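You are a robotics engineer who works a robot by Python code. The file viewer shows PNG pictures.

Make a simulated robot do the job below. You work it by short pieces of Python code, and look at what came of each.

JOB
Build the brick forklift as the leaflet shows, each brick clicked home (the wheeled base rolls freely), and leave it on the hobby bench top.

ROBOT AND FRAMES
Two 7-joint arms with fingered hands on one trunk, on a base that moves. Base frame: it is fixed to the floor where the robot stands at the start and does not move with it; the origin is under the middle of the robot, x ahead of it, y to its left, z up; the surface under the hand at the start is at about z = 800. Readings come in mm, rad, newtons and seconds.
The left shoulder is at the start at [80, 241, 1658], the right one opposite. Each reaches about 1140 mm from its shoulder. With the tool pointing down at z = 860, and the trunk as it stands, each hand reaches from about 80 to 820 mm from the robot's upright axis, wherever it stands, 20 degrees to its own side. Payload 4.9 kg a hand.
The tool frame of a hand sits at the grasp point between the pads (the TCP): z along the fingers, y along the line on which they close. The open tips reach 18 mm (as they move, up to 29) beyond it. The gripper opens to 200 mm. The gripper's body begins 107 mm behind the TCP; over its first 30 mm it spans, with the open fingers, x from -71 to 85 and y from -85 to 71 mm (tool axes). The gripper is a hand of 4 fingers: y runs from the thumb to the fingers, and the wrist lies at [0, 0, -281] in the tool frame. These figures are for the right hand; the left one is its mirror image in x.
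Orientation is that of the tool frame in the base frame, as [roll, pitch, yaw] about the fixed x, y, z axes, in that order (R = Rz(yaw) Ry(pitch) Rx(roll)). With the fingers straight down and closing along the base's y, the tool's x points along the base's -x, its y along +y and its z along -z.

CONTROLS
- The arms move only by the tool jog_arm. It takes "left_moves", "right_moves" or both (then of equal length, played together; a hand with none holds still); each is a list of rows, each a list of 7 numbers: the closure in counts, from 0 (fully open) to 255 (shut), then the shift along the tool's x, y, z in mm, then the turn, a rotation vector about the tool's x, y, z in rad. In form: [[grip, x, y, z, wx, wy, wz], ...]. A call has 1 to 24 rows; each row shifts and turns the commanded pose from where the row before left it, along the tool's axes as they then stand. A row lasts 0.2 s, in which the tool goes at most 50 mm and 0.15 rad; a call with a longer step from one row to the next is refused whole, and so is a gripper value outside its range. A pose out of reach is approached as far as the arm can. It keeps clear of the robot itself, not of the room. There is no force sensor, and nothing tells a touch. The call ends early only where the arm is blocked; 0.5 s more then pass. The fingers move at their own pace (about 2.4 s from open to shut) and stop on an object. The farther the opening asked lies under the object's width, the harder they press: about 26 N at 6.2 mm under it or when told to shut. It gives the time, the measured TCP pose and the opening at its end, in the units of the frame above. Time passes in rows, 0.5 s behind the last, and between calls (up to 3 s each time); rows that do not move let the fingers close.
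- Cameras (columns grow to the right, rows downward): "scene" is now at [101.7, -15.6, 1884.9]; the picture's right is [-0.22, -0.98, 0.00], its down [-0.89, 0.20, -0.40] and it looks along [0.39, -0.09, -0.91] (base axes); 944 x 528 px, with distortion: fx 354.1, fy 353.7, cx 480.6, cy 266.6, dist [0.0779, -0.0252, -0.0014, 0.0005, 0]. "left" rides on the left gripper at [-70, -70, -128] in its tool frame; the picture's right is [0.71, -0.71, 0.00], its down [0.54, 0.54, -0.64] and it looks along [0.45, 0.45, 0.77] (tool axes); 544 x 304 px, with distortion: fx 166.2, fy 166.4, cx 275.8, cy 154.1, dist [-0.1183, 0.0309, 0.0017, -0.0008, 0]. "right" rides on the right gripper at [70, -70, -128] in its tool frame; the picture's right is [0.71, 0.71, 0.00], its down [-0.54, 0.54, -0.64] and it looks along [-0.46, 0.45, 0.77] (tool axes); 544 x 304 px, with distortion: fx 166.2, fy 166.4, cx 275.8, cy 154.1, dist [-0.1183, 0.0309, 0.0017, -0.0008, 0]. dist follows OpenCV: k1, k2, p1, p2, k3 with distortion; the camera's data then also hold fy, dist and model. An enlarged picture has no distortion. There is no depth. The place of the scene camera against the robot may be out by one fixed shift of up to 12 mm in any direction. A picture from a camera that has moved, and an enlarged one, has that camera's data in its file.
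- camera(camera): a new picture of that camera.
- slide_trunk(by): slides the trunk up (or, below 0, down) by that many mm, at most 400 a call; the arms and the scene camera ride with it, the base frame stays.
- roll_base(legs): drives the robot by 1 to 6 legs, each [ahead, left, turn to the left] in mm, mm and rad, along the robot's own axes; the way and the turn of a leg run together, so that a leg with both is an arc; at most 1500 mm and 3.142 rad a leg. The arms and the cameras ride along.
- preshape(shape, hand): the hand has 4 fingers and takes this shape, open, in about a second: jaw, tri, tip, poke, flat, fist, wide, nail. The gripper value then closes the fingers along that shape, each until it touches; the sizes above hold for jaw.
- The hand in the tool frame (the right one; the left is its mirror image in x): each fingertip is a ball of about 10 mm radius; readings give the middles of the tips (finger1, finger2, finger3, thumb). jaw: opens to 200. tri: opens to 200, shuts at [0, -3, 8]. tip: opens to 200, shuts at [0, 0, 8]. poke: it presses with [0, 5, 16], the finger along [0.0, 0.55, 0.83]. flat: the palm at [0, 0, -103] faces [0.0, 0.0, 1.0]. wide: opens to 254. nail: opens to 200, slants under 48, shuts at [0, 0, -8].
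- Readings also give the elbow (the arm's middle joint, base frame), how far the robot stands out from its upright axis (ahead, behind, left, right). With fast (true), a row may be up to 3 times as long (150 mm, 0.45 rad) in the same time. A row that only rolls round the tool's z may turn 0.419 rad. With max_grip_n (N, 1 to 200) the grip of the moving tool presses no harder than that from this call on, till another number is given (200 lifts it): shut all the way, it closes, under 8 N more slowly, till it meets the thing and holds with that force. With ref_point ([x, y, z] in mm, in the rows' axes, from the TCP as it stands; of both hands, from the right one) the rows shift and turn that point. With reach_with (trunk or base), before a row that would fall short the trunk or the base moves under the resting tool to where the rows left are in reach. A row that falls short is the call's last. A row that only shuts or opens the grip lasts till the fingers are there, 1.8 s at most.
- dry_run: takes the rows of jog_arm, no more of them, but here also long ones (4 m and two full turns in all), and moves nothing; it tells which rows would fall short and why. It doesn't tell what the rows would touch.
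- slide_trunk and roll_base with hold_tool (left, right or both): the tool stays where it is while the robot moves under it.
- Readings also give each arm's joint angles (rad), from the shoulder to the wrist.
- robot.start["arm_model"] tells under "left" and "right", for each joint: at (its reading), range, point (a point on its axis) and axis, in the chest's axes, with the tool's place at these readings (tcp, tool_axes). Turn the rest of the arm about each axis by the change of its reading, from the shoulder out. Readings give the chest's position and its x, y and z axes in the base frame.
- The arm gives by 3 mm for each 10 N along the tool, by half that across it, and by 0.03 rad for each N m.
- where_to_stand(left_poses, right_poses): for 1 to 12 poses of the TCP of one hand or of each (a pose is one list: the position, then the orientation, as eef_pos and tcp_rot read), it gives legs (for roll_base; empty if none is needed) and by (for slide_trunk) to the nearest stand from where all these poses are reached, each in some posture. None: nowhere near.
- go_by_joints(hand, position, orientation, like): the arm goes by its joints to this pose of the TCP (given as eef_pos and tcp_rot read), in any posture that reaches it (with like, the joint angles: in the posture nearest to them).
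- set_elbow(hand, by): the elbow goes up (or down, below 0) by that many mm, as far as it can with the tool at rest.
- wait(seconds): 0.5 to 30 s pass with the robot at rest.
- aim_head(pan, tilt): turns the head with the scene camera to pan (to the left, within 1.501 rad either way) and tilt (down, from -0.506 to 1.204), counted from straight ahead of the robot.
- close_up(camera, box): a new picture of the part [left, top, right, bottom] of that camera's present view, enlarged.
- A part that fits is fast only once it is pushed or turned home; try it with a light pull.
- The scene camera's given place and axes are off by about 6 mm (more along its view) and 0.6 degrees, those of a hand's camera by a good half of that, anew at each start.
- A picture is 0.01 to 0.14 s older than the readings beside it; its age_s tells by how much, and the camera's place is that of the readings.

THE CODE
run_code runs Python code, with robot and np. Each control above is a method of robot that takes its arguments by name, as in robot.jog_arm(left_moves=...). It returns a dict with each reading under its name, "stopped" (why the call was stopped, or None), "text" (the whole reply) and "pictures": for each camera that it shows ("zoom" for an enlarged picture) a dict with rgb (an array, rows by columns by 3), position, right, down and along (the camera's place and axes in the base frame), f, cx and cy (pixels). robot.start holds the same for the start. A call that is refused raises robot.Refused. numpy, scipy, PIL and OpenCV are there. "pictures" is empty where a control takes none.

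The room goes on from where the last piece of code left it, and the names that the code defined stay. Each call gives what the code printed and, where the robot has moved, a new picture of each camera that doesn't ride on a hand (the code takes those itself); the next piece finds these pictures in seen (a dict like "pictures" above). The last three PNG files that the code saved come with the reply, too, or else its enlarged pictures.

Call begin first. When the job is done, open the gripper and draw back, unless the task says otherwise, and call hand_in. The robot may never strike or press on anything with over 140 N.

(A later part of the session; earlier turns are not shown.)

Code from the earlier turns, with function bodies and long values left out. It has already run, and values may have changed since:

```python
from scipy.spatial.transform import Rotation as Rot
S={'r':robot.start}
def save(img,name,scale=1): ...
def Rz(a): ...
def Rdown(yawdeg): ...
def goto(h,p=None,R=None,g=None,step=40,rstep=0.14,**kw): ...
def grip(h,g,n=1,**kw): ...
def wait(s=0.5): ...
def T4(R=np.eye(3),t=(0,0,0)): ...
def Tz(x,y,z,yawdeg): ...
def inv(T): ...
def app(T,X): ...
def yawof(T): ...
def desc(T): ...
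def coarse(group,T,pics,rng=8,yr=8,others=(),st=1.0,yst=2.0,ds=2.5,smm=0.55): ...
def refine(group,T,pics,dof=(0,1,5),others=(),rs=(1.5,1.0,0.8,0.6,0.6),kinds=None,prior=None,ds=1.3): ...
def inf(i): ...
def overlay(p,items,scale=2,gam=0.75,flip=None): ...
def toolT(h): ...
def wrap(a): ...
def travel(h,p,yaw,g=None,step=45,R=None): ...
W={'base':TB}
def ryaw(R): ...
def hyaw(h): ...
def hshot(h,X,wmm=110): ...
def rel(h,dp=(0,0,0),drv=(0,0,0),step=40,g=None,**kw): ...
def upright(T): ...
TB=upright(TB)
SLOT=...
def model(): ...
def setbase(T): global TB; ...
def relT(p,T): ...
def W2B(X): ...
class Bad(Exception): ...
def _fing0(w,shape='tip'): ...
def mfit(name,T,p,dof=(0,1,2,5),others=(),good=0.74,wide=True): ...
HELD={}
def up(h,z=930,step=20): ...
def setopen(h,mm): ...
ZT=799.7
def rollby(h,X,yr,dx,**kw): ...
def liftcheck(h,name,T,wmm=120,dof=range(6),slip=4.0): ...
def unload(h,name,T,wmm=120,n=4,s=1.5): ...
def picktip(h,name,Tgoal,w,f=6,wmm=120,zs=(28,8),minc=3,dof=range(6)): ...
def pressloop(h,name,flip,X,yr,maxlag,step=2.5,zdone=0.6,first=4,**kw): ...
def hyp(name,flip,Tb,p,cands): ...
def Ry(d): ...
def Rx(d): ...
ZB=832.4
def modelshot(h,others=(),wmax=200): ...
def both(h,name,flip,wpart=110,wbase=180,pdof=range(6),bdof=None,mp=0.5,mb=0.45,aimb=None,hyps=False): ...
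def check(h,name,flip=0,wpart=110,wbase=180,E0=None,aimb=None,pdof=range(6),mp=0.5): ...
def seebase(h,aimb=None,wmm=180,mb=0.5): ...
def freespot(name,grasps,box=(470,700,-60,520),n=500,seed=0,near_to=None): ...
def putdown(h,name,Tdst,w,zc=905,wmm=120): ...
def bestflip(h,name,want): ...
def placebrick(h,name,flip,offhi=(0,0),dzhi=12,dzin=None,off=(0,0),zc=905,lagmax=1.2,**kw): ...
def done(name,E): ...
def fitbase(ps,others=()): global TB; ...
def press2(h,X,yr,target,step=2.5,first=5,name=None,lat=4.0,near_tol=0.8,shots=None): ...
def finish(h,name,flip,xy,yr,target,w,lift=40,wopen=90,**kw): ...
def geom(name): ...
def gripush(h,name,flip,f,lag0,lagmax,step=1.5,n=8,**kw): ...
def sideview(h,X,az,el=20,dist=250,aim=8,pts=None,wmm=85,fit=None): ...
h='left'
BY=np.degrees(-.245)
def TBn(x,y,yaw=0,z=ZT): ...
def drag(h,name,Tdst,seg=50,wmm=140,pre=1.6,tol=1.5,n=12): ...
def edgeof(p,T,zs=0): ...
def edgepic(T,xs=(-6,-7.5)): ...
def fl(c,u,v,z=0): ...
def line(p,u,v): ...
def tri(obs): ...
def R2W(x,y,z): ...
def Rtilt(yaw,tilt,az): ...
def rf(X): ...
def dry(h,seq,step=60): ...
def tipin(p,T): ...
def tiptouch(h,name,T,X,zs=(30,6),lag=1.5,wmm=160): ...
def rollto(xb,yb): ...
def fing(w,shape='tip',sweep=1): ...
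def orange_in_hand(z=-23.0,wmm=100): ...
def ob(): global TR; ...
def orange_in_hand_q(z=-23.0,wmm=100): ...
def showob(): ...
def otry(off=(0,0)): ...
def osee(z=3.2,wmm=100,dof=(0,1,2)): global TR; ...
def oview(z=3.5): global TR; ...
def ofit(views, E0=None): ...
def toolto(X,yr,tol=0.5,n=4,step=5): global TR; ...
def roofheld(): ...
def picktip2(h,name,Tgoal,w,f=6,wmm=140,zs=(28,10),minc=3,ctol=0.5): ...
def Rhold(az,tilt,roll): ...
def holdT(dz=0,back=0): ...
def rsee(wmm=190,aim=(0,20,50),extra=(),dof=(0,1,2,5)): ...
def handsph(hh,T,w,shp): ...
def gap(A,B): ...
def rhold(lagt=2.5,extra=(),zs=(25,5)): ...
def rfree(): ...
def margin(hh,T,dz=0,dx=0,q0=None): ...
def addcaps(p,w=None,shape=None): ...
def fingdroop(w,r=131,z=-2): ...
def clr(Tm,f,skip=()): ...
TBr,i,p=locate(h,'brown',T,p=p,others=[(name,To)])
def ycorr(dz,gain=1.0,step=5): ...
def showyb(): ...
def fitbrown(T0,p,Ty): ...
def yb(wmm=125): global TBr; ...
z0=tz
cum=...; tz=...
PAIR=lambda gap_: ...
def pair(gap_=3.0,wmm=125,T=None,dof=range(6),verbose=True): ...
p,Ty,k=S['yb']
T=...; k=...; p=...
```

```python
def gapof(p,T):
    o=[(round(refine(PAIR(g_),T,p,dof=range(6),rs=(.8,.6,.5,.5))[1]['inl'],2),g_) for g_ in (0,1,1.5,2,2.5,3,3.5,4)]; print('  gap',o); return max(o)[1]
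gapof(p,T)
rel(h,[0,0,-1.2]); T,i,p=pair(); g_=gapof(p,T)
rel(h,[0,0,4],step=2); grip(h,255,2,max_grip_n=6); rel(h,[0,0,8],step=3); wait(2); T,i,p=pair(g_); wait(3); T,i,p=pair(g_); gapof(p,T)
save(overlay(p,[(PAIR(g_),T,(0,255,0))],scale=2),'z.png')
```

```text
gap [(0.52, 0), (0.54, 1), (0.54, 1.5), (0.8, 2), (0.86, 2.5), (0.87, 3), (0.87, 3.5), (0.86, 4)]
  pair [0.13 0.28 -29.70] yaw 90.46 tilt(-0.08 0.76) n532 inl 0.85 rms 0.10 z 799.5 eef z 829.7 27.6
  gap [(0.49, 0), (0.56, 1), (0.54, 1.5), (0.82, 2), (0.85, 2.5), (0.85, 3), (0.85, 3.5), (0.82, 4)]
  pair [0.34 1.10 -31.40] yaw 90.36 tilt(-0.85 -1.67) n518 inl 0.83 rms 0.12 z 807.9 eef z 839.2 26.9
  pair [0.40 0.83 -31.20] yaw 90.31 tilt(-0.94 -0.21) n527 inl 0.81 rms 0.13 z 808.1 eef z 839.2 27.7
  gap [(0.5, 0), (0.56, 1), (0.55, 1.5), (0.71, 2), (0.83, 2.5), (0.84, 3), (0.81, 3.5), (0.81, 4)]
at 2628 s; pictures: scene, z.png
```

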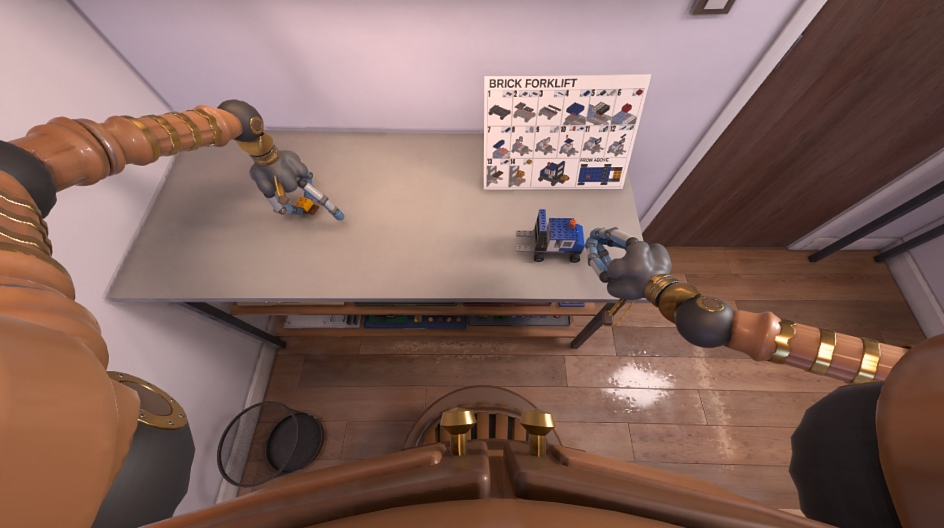

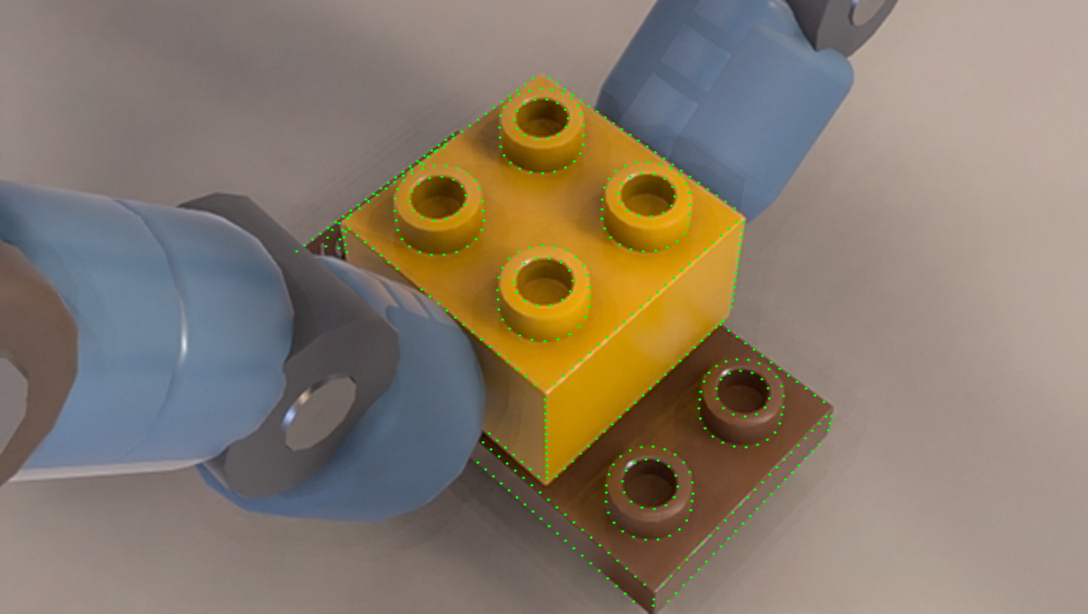

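```python
GAP=3.0
RP=Rtilt(-7,26,173); TGP=T4(RP,np.array([0,0,6.4+GAP+14.5])-RP@[0,0,8])
opts=[TBn(476,260,187),TBn(476,260,7)]
for Td in opts: print(ryaw((Td@inv(HELD[h]))[:3,:3]),hyaw(h))
Td=min(opts,key=lambda T_:abs(wrap(ryaw((T_@inv(HELD[h]))[:3,:3])-hyaw(h))))
Tt=Td@inv(HELD[h]); up(h,865,step=6); r=travel(h,[*Tt[:2,3],865],ryaw(Tt[:3,:3]),R=Tt[:3,:3],step=12); print(r['left_joint angles'])
for dz in (12,3):
    T,i,p=pair(GAP); rel(h,Td[:3,3]+[0,0,dz]-T[:3,3],step=5)
T,i,p=pair(GAP); rel(h,[0,0,ZT-0.3-T[2,3]],step=1.5); wait(0.5); T,i,p=pair(GAP)
setopen(h,44); rel(h,[0,0,6],step=3); rel(h,[0,0,34],step=10)
T,i,p=pair(GAP,T=Tz(*T[:2,3],ZT,yawof(T)),dof=(0,1,2,5)); gapof(p,T)
TP=T if abs(wrap(yawof(T)-BY-187))<90 else T@T4(Rz(np.pi)); print(desc(TP),W2B(TP[:3,3]))
W['brown']=TP; W['yellow']=TP@T4(t=[0,0,6.4+GAP]); save(overlay(p,[(PAIR(GAP),T,(0,255,0))],scale=1),'z.png')
Tw=TP@TGP; dry(h,[(Tw[:3,3]+[0,0,90],Tw[:3,:3]),(Tw[:3,3],Tw[:3,:3])])
for f in (fingdroop(28),fingdroop(28,116,6),_fing0(42,'tip')):
    X=np.array([W2B(x) for x in app(Tw,[c for c,r in f])]); rr=np.array([r for c,r in f]); print((np.hypot(np.maximum(393-X[:,0],0),np.maximum(X[:,2]-800,0))-rr).min())
```

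```text
82.65070185254758 -125.05362120481999
-97.3492981474524 -125.05362120481999
[0.939, 1.41, -2.203, 1.993, 1.117, -1.103, 1.337]
  pair [0.58 0.04 -30.46] yaw 90.48 tilt(-0.81 0.54) n523 inl 0.92 rms 0.12 z 833.4 eef z 863.4 27.2
  pair [0.55 0.05 -30.95] yaw 90.43 tilt(-0.85 -0.59) n508 inl 0.89 rms 0.11 z 810.9 eef z 843.3 25.6
  pair [0.54 0.09 -30.99] yaw 90.40 tilt(-0.82 -0.66) n508 inl 0.88 rms 0.11 z 802.9 eef z 834.7 25.6
  pair [0.21 0.04 -30.76] yaw 90.43 tilt(-0.13 -0.26) n514 inl 0.90 rms 0.11 z 800.1 eef z 831.5 25.6
  pair [2.24 0.79 -71.09] yaw 89.95 tilt(-0.94 -0.21) n533 inl 0.77 rms 0.15 z 799.1 eef z 870.5 43.6
  gap [(0.6, 0), (0.64, 1), (0.8, 1.5), (0.89, 2), (0.9, 2.5), (0.9, 3), (0.89, 3.5), (0.87, 4)]
[524.73 136.33 799.11] yaw 172.60 tilt(0.00 0.00) [475.99 259.53 799.11]
6 every row is in reach
left fingertips at the last pose, as now bent (base frame): [[389.0, 170.0, 777.0], [517.0, 106.0, 823.0], [643.0, 105.0, 907.0], [533.0, 167.0, 822.0]]
11.011718026888502
11.011718026888502
11.011718026888502
at 2647 s; pictures: scene, z.png
```

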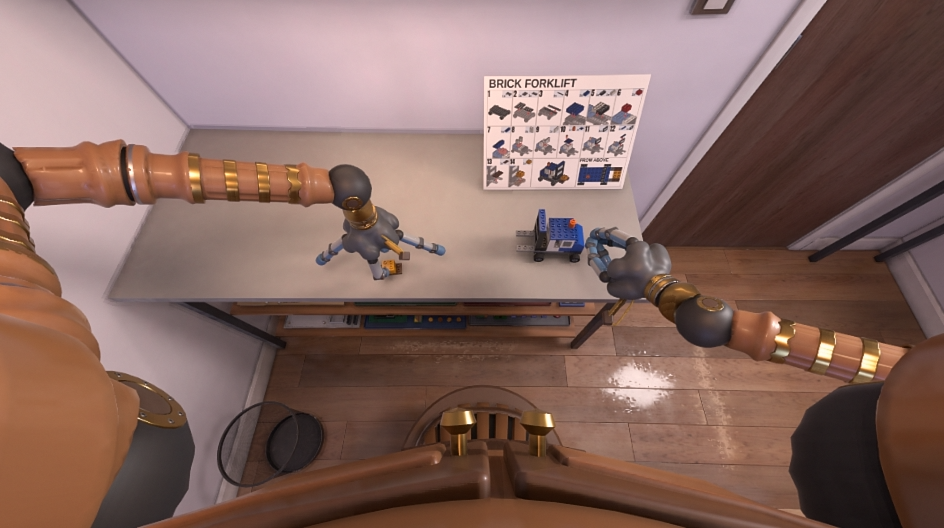

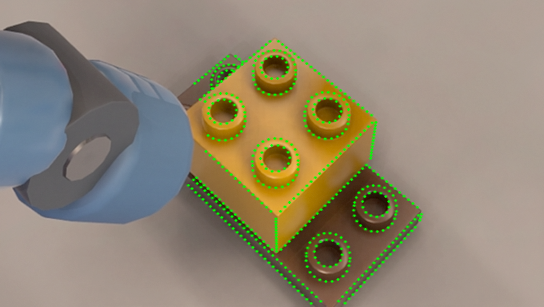

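```python
up(h,930); Tw=TP@TGP
r=travel(h,[*Tw[:2,3],930],yawof(TP)-7,step=20); r=goto(h,Tw[:3,3]+[0,0,75],Tw[:3,:3],step=15); print(r['left_joint angles'])
T=TP
for za,st in ((30,10),(10,5),(0,3)):
    for k in range(4):
        T,i,p=pair(GAP,T=T,dof=(0,1,2,5),verbose=False); Tw=T@TGP; dp=Tw[:3,3]+[0,0,za]-p['toolv'][:3,3]; drv=Rot.from_matrix(Tw[:3,:3]@p['toolv'][:3,:3].T).as_rotvec()
        print(za,dp,np.degrees(drv),inf(i))
        if i['inl']<0.55: save(overlay(p,[(PAIR(GAP),T,(255,0,0))],scale=2),'z.png'); raise Bad('fit')
        if np.abs(dp).max()<(1.5 if za else 0.9): break
        rel(h,dp,drv,step=st)
grip(h,255,3,max_grip_n=3.3); wait(1.5); wait(1); wait(0.5)
HELD[h]=inv(p['toolv'])@T; T,i,p=pair(GAP); print(desc(T),S['r'][h+'_fingertips'])
rel(h,[0,0,10],step=3); wait(2); T,i,p=pair(GAP); print(desc(T)); wait(3); T,i,p=pair(GAP); print(desc(T),S['r'][h+'_fingertips']); gapof(p,T)
save(overlay(p,[(PAIR(GAP),T,(0,255,0))],scale=2),'z.png')
```

```text
[1.018, 1.494, -2.388, 2.299, 0.379, -1.079, 0.176]
30 [  1.64  -1.02 -45.19] [-0.09  0.09  0.11] n608 inl 0.66 rms 0.15
30 [-0.5   1.73  1.21] [-0.05 -0.05 -0.02] n581 inl 0.67 rms 0.16
30 [ 0.17 -1.26 -1.37] [-0.02 -0.09  0.08] n584 inl 0.66 rms 0.15
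10 [ -0.02  -1.05 -20.84] [-0.02 -0.09  0.04] n578 inl 0.65 rms 0.16
10 [0.18 0.76 0.37] [-0.01 -0.11  0.02] n542 inl 0.67 rms 0.15
0 [ 0.19  0.62 -9.7 ] [-0.01 -0.1   0.02] n544 inl 0.66 rms 0.15
0 [-0.19 -0.46  0.61] [-0.07 -0.01 -0.21] n514 inl 0.67 rms 0.16
  pair [10.17 -0.41 -28.62] yaw 7.96 tilt(-25.40 0.54) n484 inl 0.85 rms 0.13 z 801.3 eef z 830.9 28.4
[524.63 138.16 801.30] yaw 172.95 tilt(0.17 -0.68) [[-130.3, 0.1, -0.9], [0.6, 25.1, 8.1], [131.0, -0.2, -1.6], [0.2, -22.3, 8.8]]
  pair [10.50 -0.99 -28.97] yaw 8.16 tilt(-25.70 1.60) n487 inl 0.84 rms 0.14 z 810.1 eef z 840.0 26.7
[525.32 138.77 810.15] yaw 173.12 tilt(0.21 -1.89)
  pair [10.49 -0.99 -28.96] yaw 8.05 tilt(-25.68 1.61) n485 inl 0.80 rms 0.14 z 810.2 eef z 840.0 26.7
[525.32 138.77 810.16] yaw 173.02 tilt(0.19 -1.90) [[-130.3, 0.1, -0.9], [1.5, 25.3, 9.2], [131.0, -0.2, -1.6], [0.2, -22.3, 8.8]]
  gap [(0.53, 0), (0.5, 1), (0.45, 1.5), (0.51, 2), (0.65, 2.5), (0.8, 3), (0.79, 3.5), (0.74, 4)]
at 2673 s; pictures: scene, z.png
```

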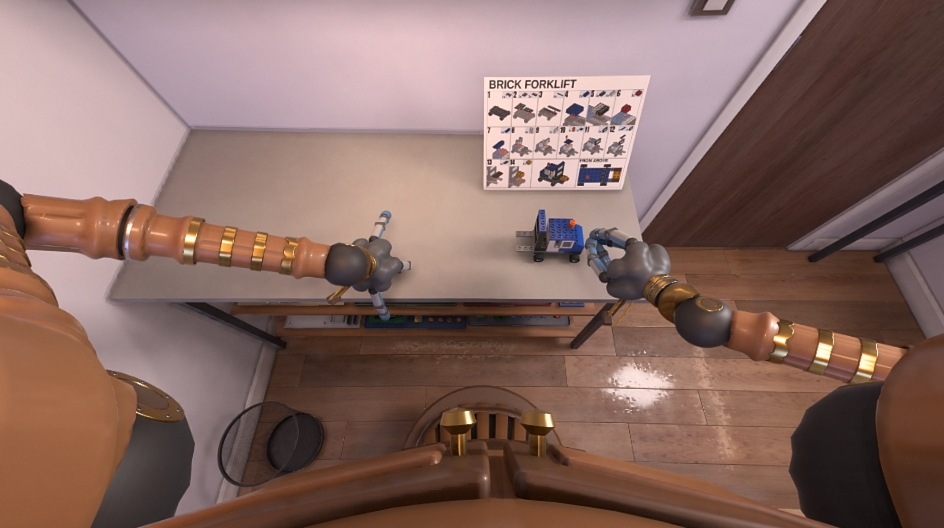

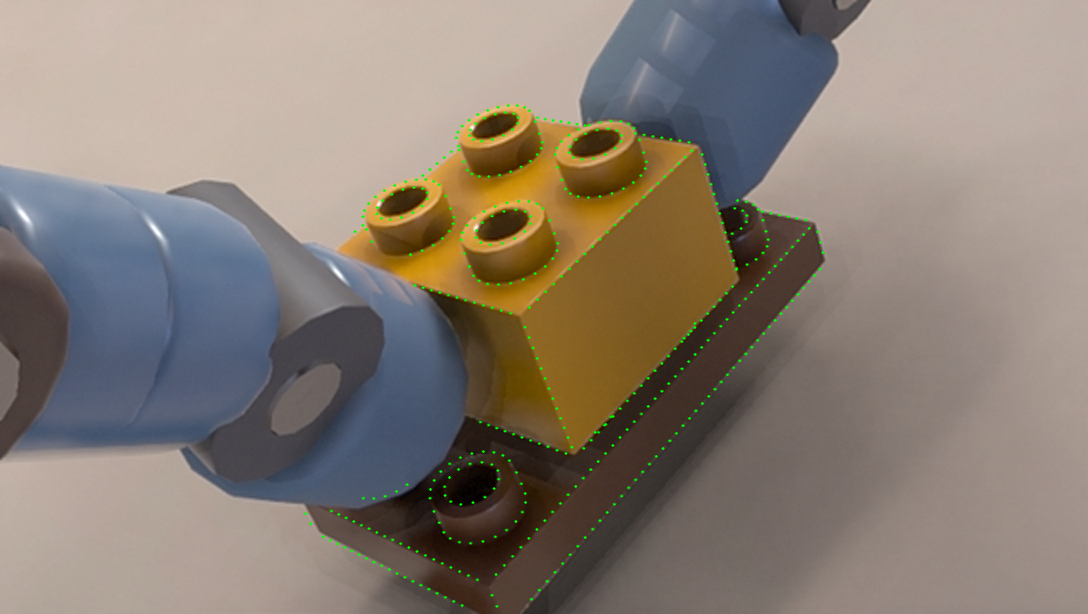

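```python
name='brown'; SL=T4(t=SLOT['brown'])
Tt=TB@SL@T4(t=[0,0,3])@inv(HELD[h]); A=handsph('right',toolT('right'),0,'jaw')
print('gap',[gap(A,handsph('left',T4(t=[0,0,dz])@Tt,28,'tip')) for dz in (0,40,90)],clr(inv(TB)@Tt,fingdroop(28)))
rel(h,[0,0,30],step=6); rel(h,[0,0,85],step=10)
Th=TB@SL@T4(t=[25,0,85])@inv(HELD[h]); dry(h,[(Th[:3,3],Th[:3,:3]),(Tt[:3,3],Tt[:3,:3])],step=50)
r=goto(h,Th[:3,3],Th[:3,:3],step=13,rstep=0.07); print(r['stopped'],r['left_joint angles'],W2B(np.array(r['left_elbow'])))
def pb(wmm=135):
    Tp,ip,p1=pair(GAP,wmm,verbose=False); oth=[(k,Tp@Tl) for k,Tl in PAIR(GAP)]
    p2=modelshot(h,oth,180); Tp,ip=refine(PAIR(GAP),Tp,p1,dof=range(6),rs=(.7,.6,.5)); HELD[h]=inv(p1['toolv'])@Tp
    Tb,ib=fitbase([p1,p2],oth); S['pb']=(p1,p2,Tp,Tb)
    if ip['inl']<0.55 or ib['inl']<0.45: showpb(); raise Bad('fit %s %s'%(inf(ip),inf(ib)))
    setbase(upright(Tb)); E=inv(Tb@SL)@Tp; tz=app(inv(Tb),p1['toolv'][:3,3])[2]
    print('  slot',desc(E),'| p %d %.2f | b %d %.2f'%(ip['n'],ip['inl'],ib['n'],ib['inl']),Tb[:3,3],'%.1f'%yawof(Tb),'tz %.2f'%tz,S['r'][h+'_opening']); return E,tz
def showpb():
    p1,p2,Tp,Tb=S['pb']; save(np.hstack([overlay(q,[(PAIR(GAP),Tp,(0,255,0)),(model(),Tb,(255,255,0))],scale=1) for q in(p1,p2)]),'z.png')
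def pcorr(dz,gain=1.0,step=5,off=(0,0)):
    p1,p2,Tp,Tb=S['pb']; Tt=Tb@SL@T4(t=[off[0],off[1],dz])@inv(HELD[h]); dp=Tt[:3,3]-p1['toolv'][:3,3]; drv=Rot.from_matrix(Tt[:3,:3]@p1['toolv'][:3,:3].T).as_rotvec()
    rel(h,dp*[gain,gain,1],drv*gain,step=step)
E,tz=pb(); showpb()
```

```text
gap [54.88351752835621, 44.986556754644596, 56.170058087478466] ([(5.9, 'orange'), (9.8, 'greyR')], 4.7)
9 every row is in reach
left fingertips at the last pose, as now bent (base frame): [[557.0, -121.0, 817.0], [491.0, -223.0, 868.0], [472.0, -337.0, 935.0], [534.0, -241.0, 867.0]]
None [0.36, 1.63, -2.206, 1.717, 1.897, -0.52, -2.203] [ 458.19  367.31 1457.6 ]
  slot [24.62 -1.57 88.46] yaw -0.64 tilt(0.41 -0.32) | p 497 0.81 | b 2622 0.67 [ 486.55 -324.84  832.62] 75.1 tz 125.54 27.5
at 2684 s; pictures: scene, z.png
```

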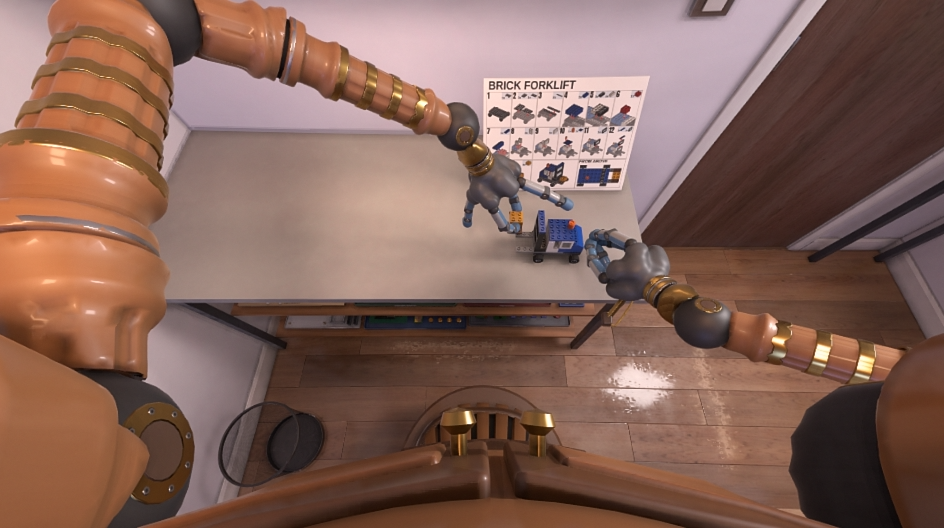

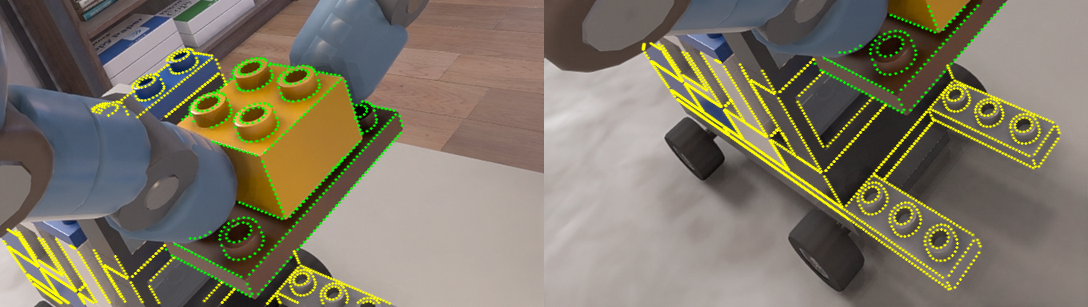

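```python
pcorr(45,step=8); pb(); pcorr(16,step=6); pb(); pcorr(9,step=4); pb(); pcorr(6)
for k in range(7):
    E,tz=pb()
    if np.abs(E[:2,3]).max()<0.35 and abs(yawof(E))<0.5 and 4.8<E[2,3]<6.8 and np.degrees(np.hypot(E[0,2],E[1,2]))<1.0: break
    pcorr(5.8,0.8)
showpb()
pz=hshot('right',app(TB,[88,25,14]),100); save(overlay(pz,[],scale=2,gam=0.6),'y.png'); print(S['r'][h+'_fingertips'])
```

```text
slot [-0.03 -0.29 44.17] yaw -0.24 tilt(-0.14 0.14) | p 498 0.77 | b 1868 0.67 [ 486.   -324.74  832.89] 75.0 tz 81.37 27.5
  slot [0.19 -0.32 15.44] yaw -0.24 tilt(-0.28 0.06) | p 498 0.80 | b 1206 0.58 [ 486.97 -324.55  832.59] 74.9 tz 52.65 27.5
  slot [-0.26 -0.26 9.41] yaw 0.14 tilt(0.11 0.01) | p 498 0.80 | b 1084 0.56 [ 486.82 -324.28  832.86] 75.0 tz 46.64 27.5
  slot [0.83 1.10 6.09] yaw 0.15 tilt(0.03 0.08) | p 498 0.79 | b 1001 0.50 [ 486.13 -324.66  833.07] 75.0 tz 43.29 27.5
  slot [-0.06 1.07 6.11] yaw -0.15 tilt(-0.03 -0.40) | p 498 0.80 | b 1028 0.54 [ 485.87 -324.1   833.56] 74.9 tz 43.32 27.5
  slot [-0.03 0.33 5.88] yaw -0.26 tilt(-0.08 0.00) | p 498 0.79 | b 1020 0.51 [ 485.96 -323.89  832.38] 75.0 tz 43.10 27.5
[[-130.3, 0.1, -0.9], [-0.2, 24.9, 7.2], [131.0, -0.2, -1.6], [0.2, -22.3, 8.8]]
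at 2693 s; pictures: scene, z.png, y.png
```

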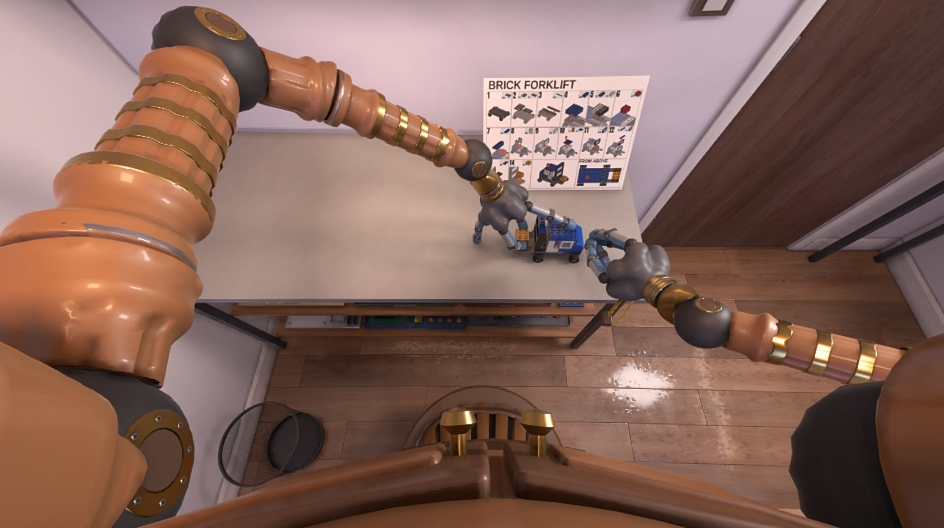

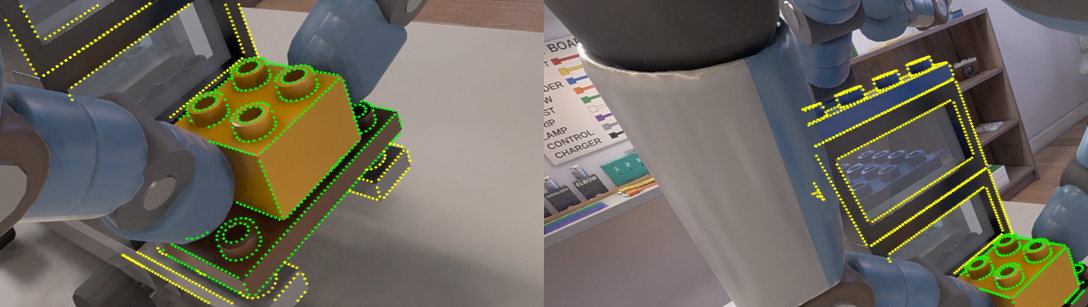

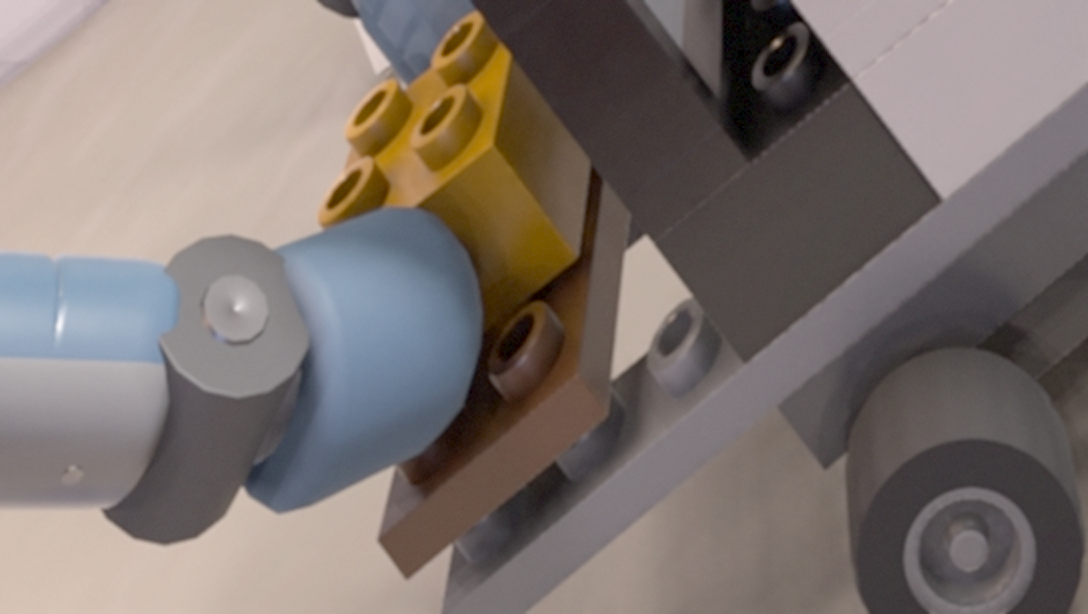

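```python
z0=tz; cum=0
for k in range(4):
    d=TB[:3,:3]@np.array([-E[0,3],-E[1,3],0])*(0.5 if E[2,3]>4.2 else 0); s=1.3 if k<2 else 0.9
    rel(h,[d[0],d[1],-s]); cum+=s; E,tz=pb(); lag=tz-z0+cum; print('     lag %.1f'%lag)
    if E[2,3]<3.3 or (lag>1.0 and E[2,3]<4.3): break
showpb()
pz=hshot('right',app(TB,[88,25,14]),100); save(overlay(pz,[],scale=2,gam=0.6),'y.png')
```

```text
slot [-0.22 0.04 4.44] yaw 0.44 tilt(-0.52 -0.09) | p 494 0.79 | b 1060 0.53 [ 486.68 -324.76  832.73] 75.0 tz 41.52 27.5
     lag -0.3
  slot [0.22 -0.40 3.69] yaw 0.16 tilt(-0.43 0.62) | p 495 0.80 | b 1027 0.51 [ 486.83 -323.75  832.31] 75.2 tz 40.46 27.5
     lag -0.0
  slot [0.14 -0.34 3.47] yaw 0.19 tilt(-0.30 0.70) | p 491 0.84 | b 1022 0.50 [ 486.8  -323.55  832.27] 75.1 tz 40.11 27.5
     lag 0.5
Traceback (most recent call last):
  File "code218", line 4, in <module>
    rel(h,[d[0],d[1],-s]); cum+=s; E,tz=pb(); lag=tz-z0+cum; print('     lag %.1f'%lag)
                                        ~~^^
  File "code216", line 11, in pb
    if ip['inl']<0.55 or ib['inl']<0.45: showpb(); raise Bad('fit %s %s'%(inf(ip),inf(ib)))
                                                   ^^^^^^^^^^^^^^^^^^^^^^^^^^^^^^^^^^^^^^^^
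Bad: fit n490 inl 0.82 rms 0.12 n1062 inl 0.40 rms 0.22
at 2698 s; pictures: scene, z.png
```

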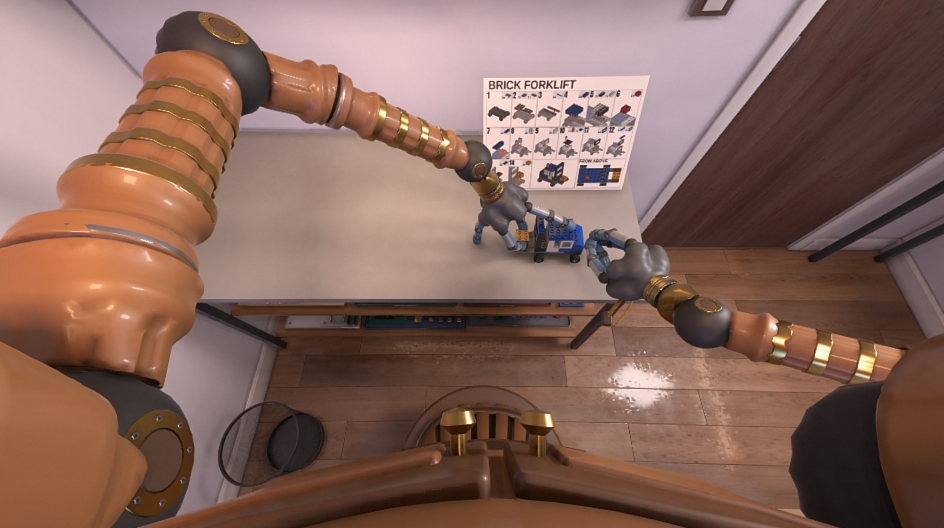

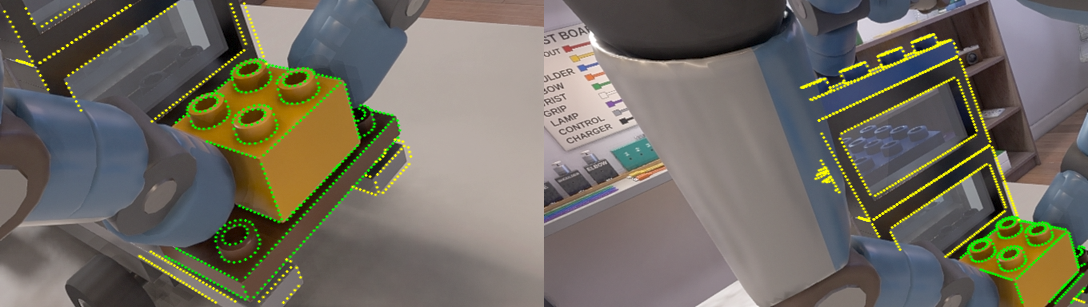

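```python
def rpair(gap_=None,E0=None,aim=(88,25,14),wmm=100):
    g_=GAP if gap_ is None else gap_
    wait(0.5); pa=hshot('right',app(TB,[20,25,40]),200); pz=hshot('right',app(TB,aim),wmm)
    Tp=TB@SL@(T4(t=[0,0,3.2]) if E0 is None else E0); oth=[(k,Tp@Tl) for k,Tl in PAIR(g_)]
    Tb,ib=mfit(model(),TB,[pa,pz],(0,1,2,5),others=oth,good=0.6,wide=False); Tb,ib=refine(model(),Tb,[pa,pz],dof=range(6),others=oth,rs=(1.5,1,.8,.6,.5,.5))
    Tp=Tb@SL@(T4(t=[0,0,3.2]) if E0 is None else E0); o2=[(k,Tb@Tl) for k,Tl in model()]
    Tp,ip=refine(PAIR(g_),Tp,pz,dof=(2,),others=o2,rs=(1.2,1,.8,.6,.5)); E=inv(Tb@SL)@Tp
    print('  R base',desc(Tb),inf(ib),'pair',desc(E),inf(ip))
    save(overlay(pz,[(PAIR(g_),Tp,(0,255,0)),(model(),Tb,(255,255,0))],scale=2,gam=0.6),'y.png'); return E,Tb
E,Tb=rpair()
p1,p2,Tp,Tb=S['pb']; Tb,ib=refine(model(),Tb,[p1,p2],dof=range(6),others=[(k,Tp@Tl) for k,Tl in PAIR(GAP)],rs=(2,1.5,1,.8,.6,.5)); print(desc(Tb),inf(ib),desc(inv(Tb@SL)@Tp))
pz=hshot(h,app(TB,[112,0,8]),95); save(overlay(pz,[],scale=2,gam=0.6),'z.png')
```

```text
R base [488.97 -325.49 833.06] yaw 74.86 tilt(0.76 1.45) n2995 inl 0.63 rms 0.18 pair [-0.01 0.00 3.55] yaw -0.00 tilt(0.00 -0.00) n356 inl 0.65 rms 0.16
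[486.52 -325.25 833.45] yaw 74.60 tilt(0.03 1.57) n1042 inl 0.51 rms 0.18 [0.69 -0.31 3.62] yaw 0.49 tilt(0.03 0.32)
at 2698 s; pictures: scene, y.png, z.png
```

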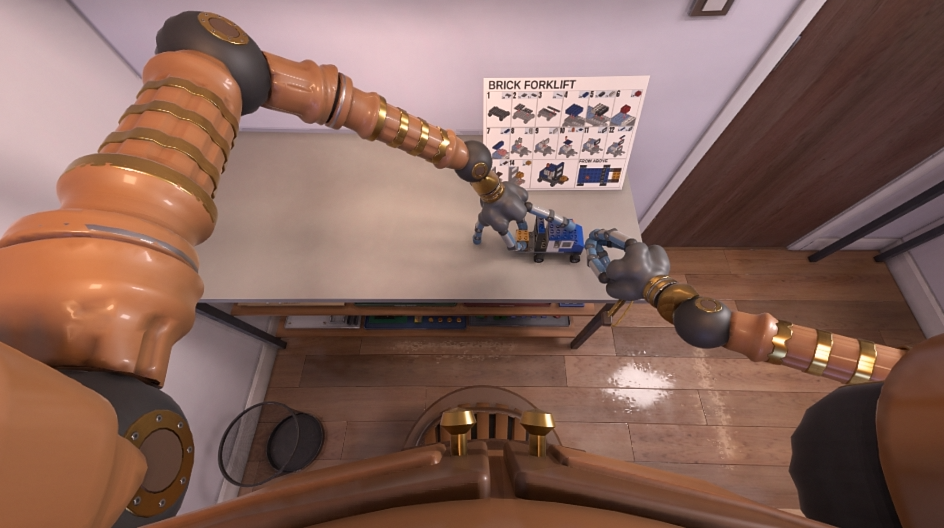

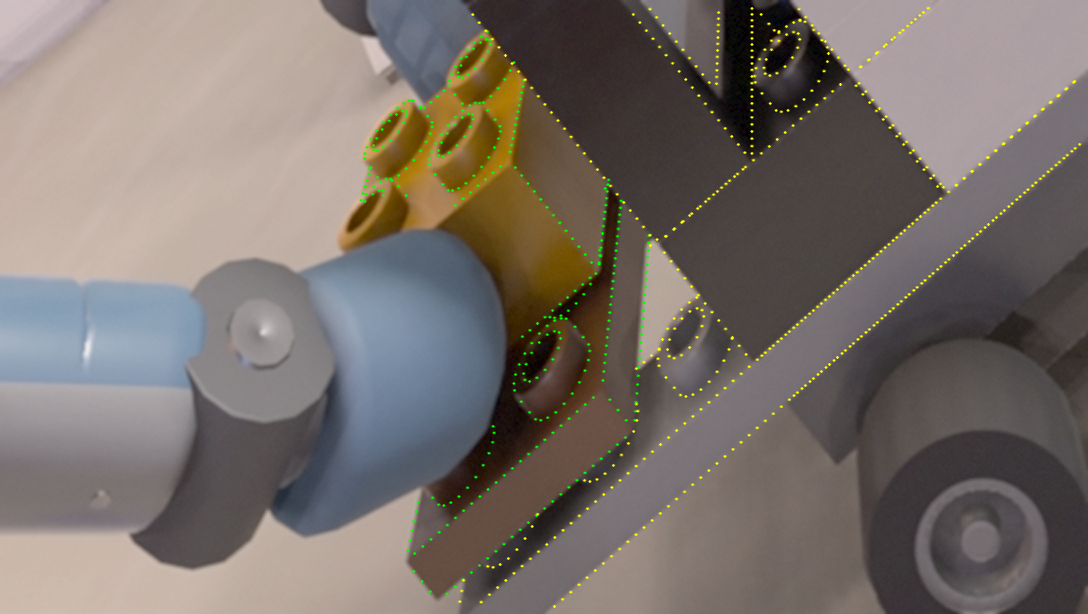

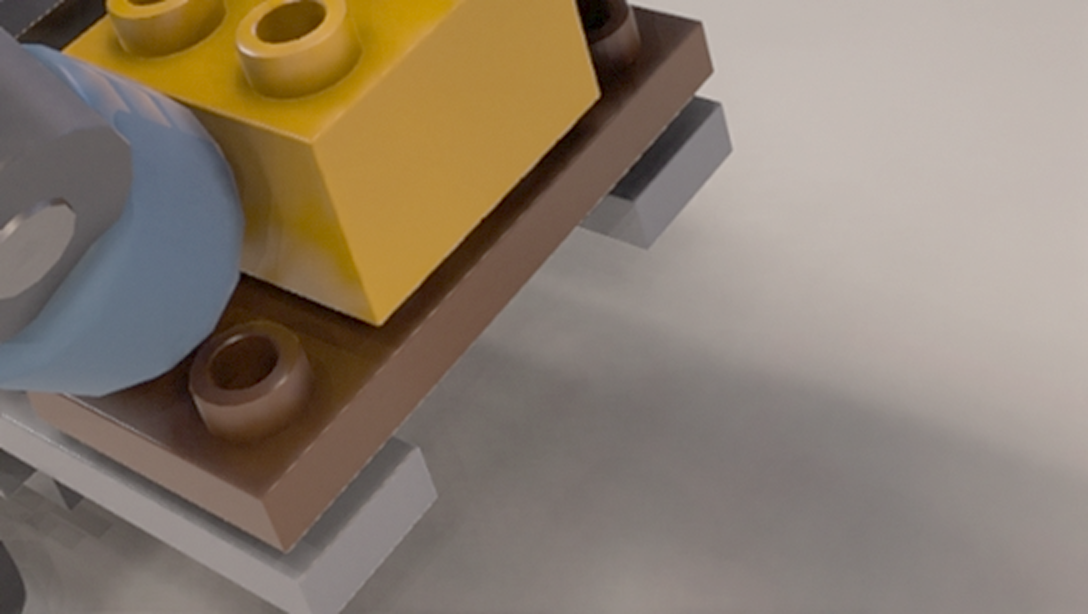

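```python
rel(h,[0,0,1.0]); E,Tb=rpair()
setopen(h,46); rel(h,[0,0,5],step=2); rel(h,[0,0,25],step=6); setopen(h,100); wait(0.5)
def lpair(E0=None,gap_=None,wmm=130):
    g_=GAP if gap_ is None else gap_; E0=T4(t=[0,0,3.2]) if E0 is None else E0
    wait(0.5); Tp=TB@SL@E0; oth=[(k,Tp@Tl) for k,Tl in PAIR(g_)]; p1=hshot(h,app(TB,[92,0,14]),wmm); p2=modelshot(h,oth,180)
    Tb,ib=fitbase([p1,p2],oth); Tp=Tb@SL@E0; o2=[(k,Tb@Tl) for k,Tl in model()]
    Tp,ip=mfit(PAIR(g_),Tp,p1,range(6),others=o2,wide=False); E=inv(Tb@SL)@Tp; setbase(upright(Tb)); S['pb']=(p1,p2,Tp,Tb)
    print('  L base',desc(Tb),inf(ib),'pair',desc(E),inf(ip)); showpb(); return E
E=lpair(); E2,Tb=rpair()
```

```text
R base [488.77 -324.57 832.14] yaw 74.51 tilt(0.51 0.37) n3005 inl 0.61 rms 0.18 pair [-0.00 0.00 3.47] yaw 0.00 tilt(0.00 -0.00) n344 inl 0.63 rms 0.16
  L base [485.83 -325.24 831.85] yaw 74.53 tilt(0.00 0.00) n2641 inl 0.56 rms 0.18 pair [0.11 -0.17 3.20] yaw 0.21 tilt(-0.49 0.67) n595 inl 0.82 rms 0.11
  R base [489.05 -324.63 831.50] yaw 74.53 tilt(0.24 -0.25) n3078 inl 0.61 rms 0.18 pair [0.00 0.00 3.53] yaw 0.00 tilt(0.00 -0.00) n481 inl 0.62 rms 0.18
at 2708 s; pictures: scene, z.png, y.png
```

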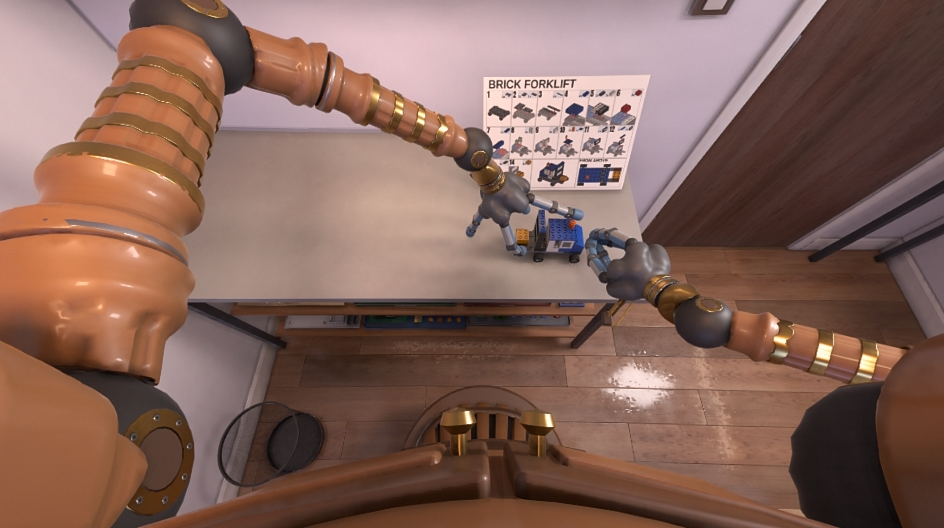

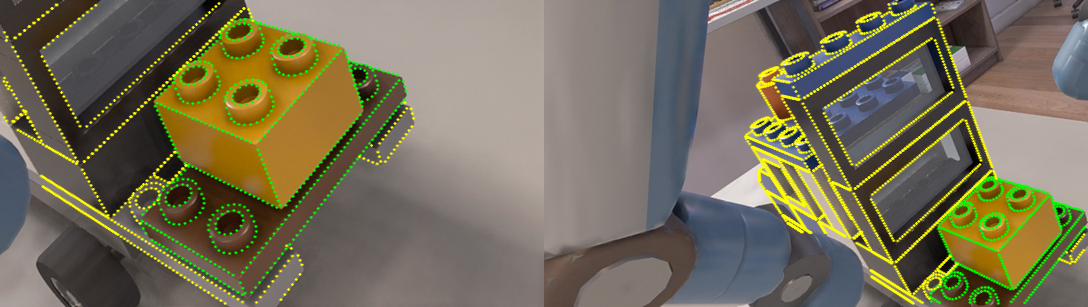

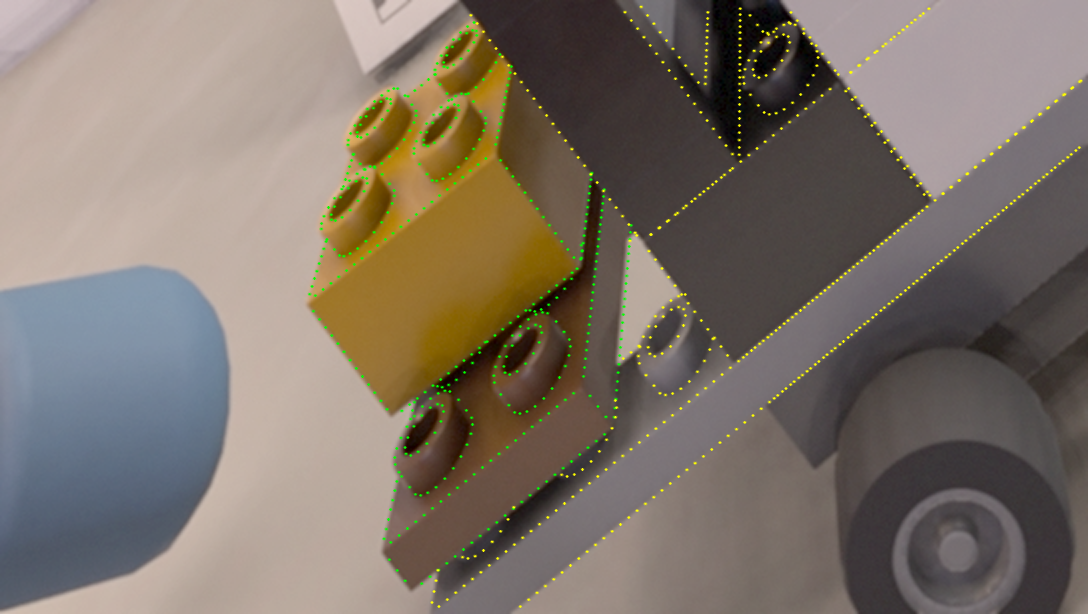

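```python
for sk in (19,21,23):
    print(sk,[clr(T4(Rdown(sk),[x,0,z]),_fing0(35,'tip'))[0] for x,z in ((96,35),(96,44),(120,60))])
up(h,975); r=travel(h,[*app(TB,[150,0,0])[:2],990],yawof(TB)+21,step=20); setopen(h,35); print(r['left_joint angles'])
W['brown']=TB@SL@T4(t=[0,0,3.3]); W['yellow']=W['brown']@T4(t=[0,0,6.4+GAP])
Tt=holdT(35,10); r=goto('right',Tt[:3,3],Tt[:3,:3],step=15); print(r['right_joint angles'])
rhold(5.5,extra=['brown','yellow']); print(S['r']['right_joint angles'],S['r']['right_fingertips'])
```

```text
19 [[(0.5, 'wwinB'), (1.0, 'roof')], [(0.5, 'roof'), (1.4, 'wwinB')], [(1.5, 'roof'), (1.9, 'wwinB')]]
21 [[(4.6, 'greyL'), (4.6, 'greyR')], [(4.7, 'roof'), (5.4, 'wwinB')], [(6.0, 'roof'), (6.3, 'wwinB')]]
23 [[(4.4, 'bwin1'), (4.6, 'greyL')], [(4.4, 'bwin1'), (7.2, 'bwin2')], [(10.4, 'roof'), (10.6, 'wwinB')]]
[0.148, 1.785, -2.213, 1.735, 1.702, -0.909, -1.325]
[1.45, 1.258, -2.44, 2.293, -0.459, -0.707, 1.504]
rhold [-23.98  23.83  88.47] (-23.5 23.4 84.3 lag -0.2 th [-8.0, 7.3]) (-23.5 23.4 83.3 lag 0.3 th [-8.0, 7.3]) (-23.5 24.6 82.7 lag 1.2 th [-8.0, 7.3]) (-23.5 24.0 82.3 lag 2.3 th [-8.0, 7.3]) (-23.5 24.2 82.1 lag 3.6 th [-8.0, 7.3]) (-23.5 24.1 81.7 lag 4.7 th [-8.0, 7.3]) (-23.6 24.0 81.2 lag 5.7 th [-6.5, 7.3]) n2514 inl 0.49 rms 0.20
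[1.45, 1.18, -2.463, 2.185, -0.532, -0.656, 1.525] [[8.4, 2.7, 9.2], [-0.4, 14.1, 11.2], [-8.1, 2.9, 9.4], [0.5, -6.5, 7.3]]
at 2727 s; pictures: scene, z.png
```

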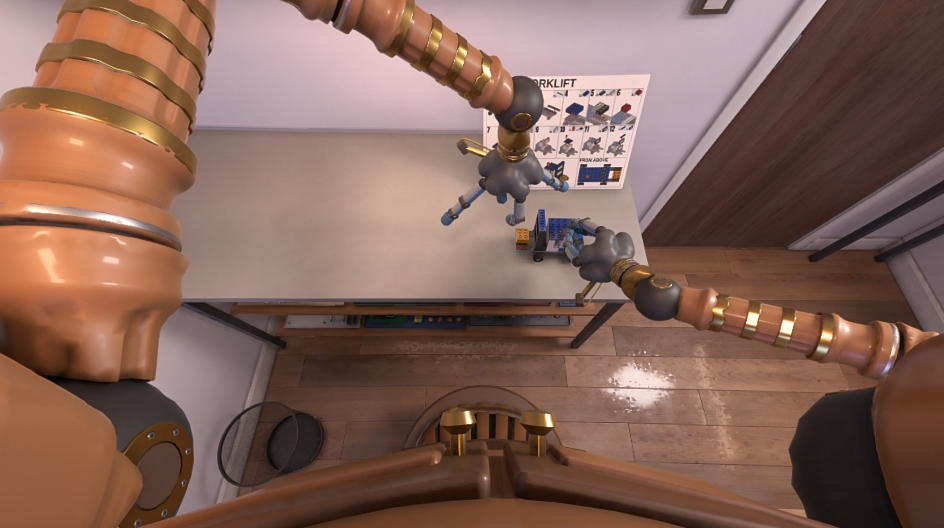

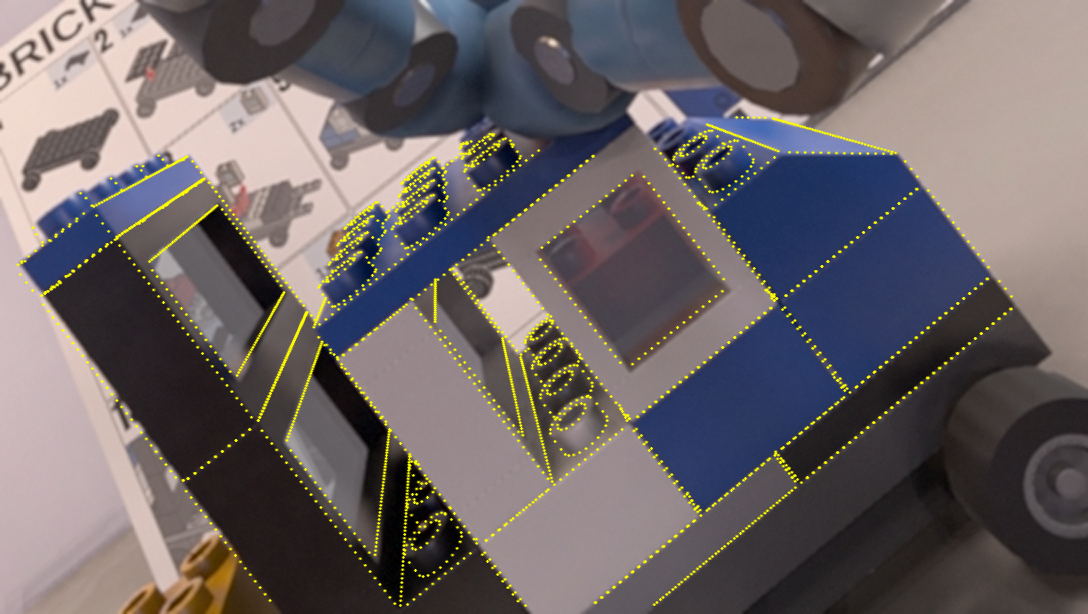

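```python
YR=22
setopen(h,44)
def ltool(X,yr,tol=0.8,n=4,step=6,E0=None,gap_=None):
    for k in range(n+1):
        g_=GAP if gap_ is None else gap_; Tp=TB@SL@(T4(t=[0,0,3.2]) if E0 is None else E0); oth=[(k_,Tp@Tl) for k_,Tl in PAIR(g_)]
        wait(0.5); p1=hshot(h,app(TB,[88,0,14]),150); p2=modelshot(h,oth,180)
        G_=model()+[(k_,inv(TB)@T_) for k_,T_ in oth]
        Tb,ib=mfit(G_,Tz(*TB[:2,3],ZB,yawof(TB)),[p1,p2],(0,1,5),good=0.6,wide=False); Tb,ib=refine(G_,Tb,[p1,p2],dof=(0,1,2,5),rs=(1,.8,.7,.6,.5,.5))
        S['lt']=(p1,p2,G_,Tb)
        if ib['inl']<0.42: showlt(); raise Bad('fit '+inf(ib))
        setbase(upright(Tb)); t=app(inv(Tb),p1['toolv'][:3,3])
        if X is None: break
        Tt=Tb@T4(Rdown(yr),X); dp=Tt[:3,3]-p1['toolv'][:3,3]; drv=Rot.from_matrix(Tt[:3,:3]@p1['toolv'][:3,:3].T).as_rotvec()
        if np.abs(dp).max()<tol or k==n: break
        rel(h,dp,drv,step=step)
    print('  tool',t,inf(ib)); return t
def showlt():
    p1,p2,G_,Tb=S['lt']; save(np.hstack([overlay(q,[(G_,Tb,(255,255,0))],scale=1) for q in(p1,p2)]),'z.png')
ltool([125,0,150],YR,tol=2,step=10); ltool([120,0,70],YR,tol=2,step=10); ltool([96,0,66],YR,tol=1); ltool([96,0,44],YR,tol=0.7,step=4)
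setopen(h,35); t0=ltool(None,YR); showlt(); print(S['r'][h+'_fingertips'])
pz=hshot('right',app(TB,[88,25,20]),120); save(overlay(pz,[],scale=2,gam=0.6),'y.png')
```

```text
tool [125.29   1.05 150.33] n2989 inl 0.48 rms 0.22
  tool [120.17  -0.84  69.37] n3409 inl 0.50 rms 0.21
  tool [96.07  0.56 66.59] n3388 inl 0.45 rms 0.22
  tool [95.7   0.53 43.69] n3455 inl 0.46 rms 0.22
  tool [95.71  0.48 43.8 ] n3348 inl 0.45 rms 0.22
[[-138.7, 0.3, -7.0], [0.3, 25.4, 8.1], [138.7, -0.3, -7.4], [0.0, -26.2, 7.6]]
at 2744 s; pictures: scene, z.png, y.png
```

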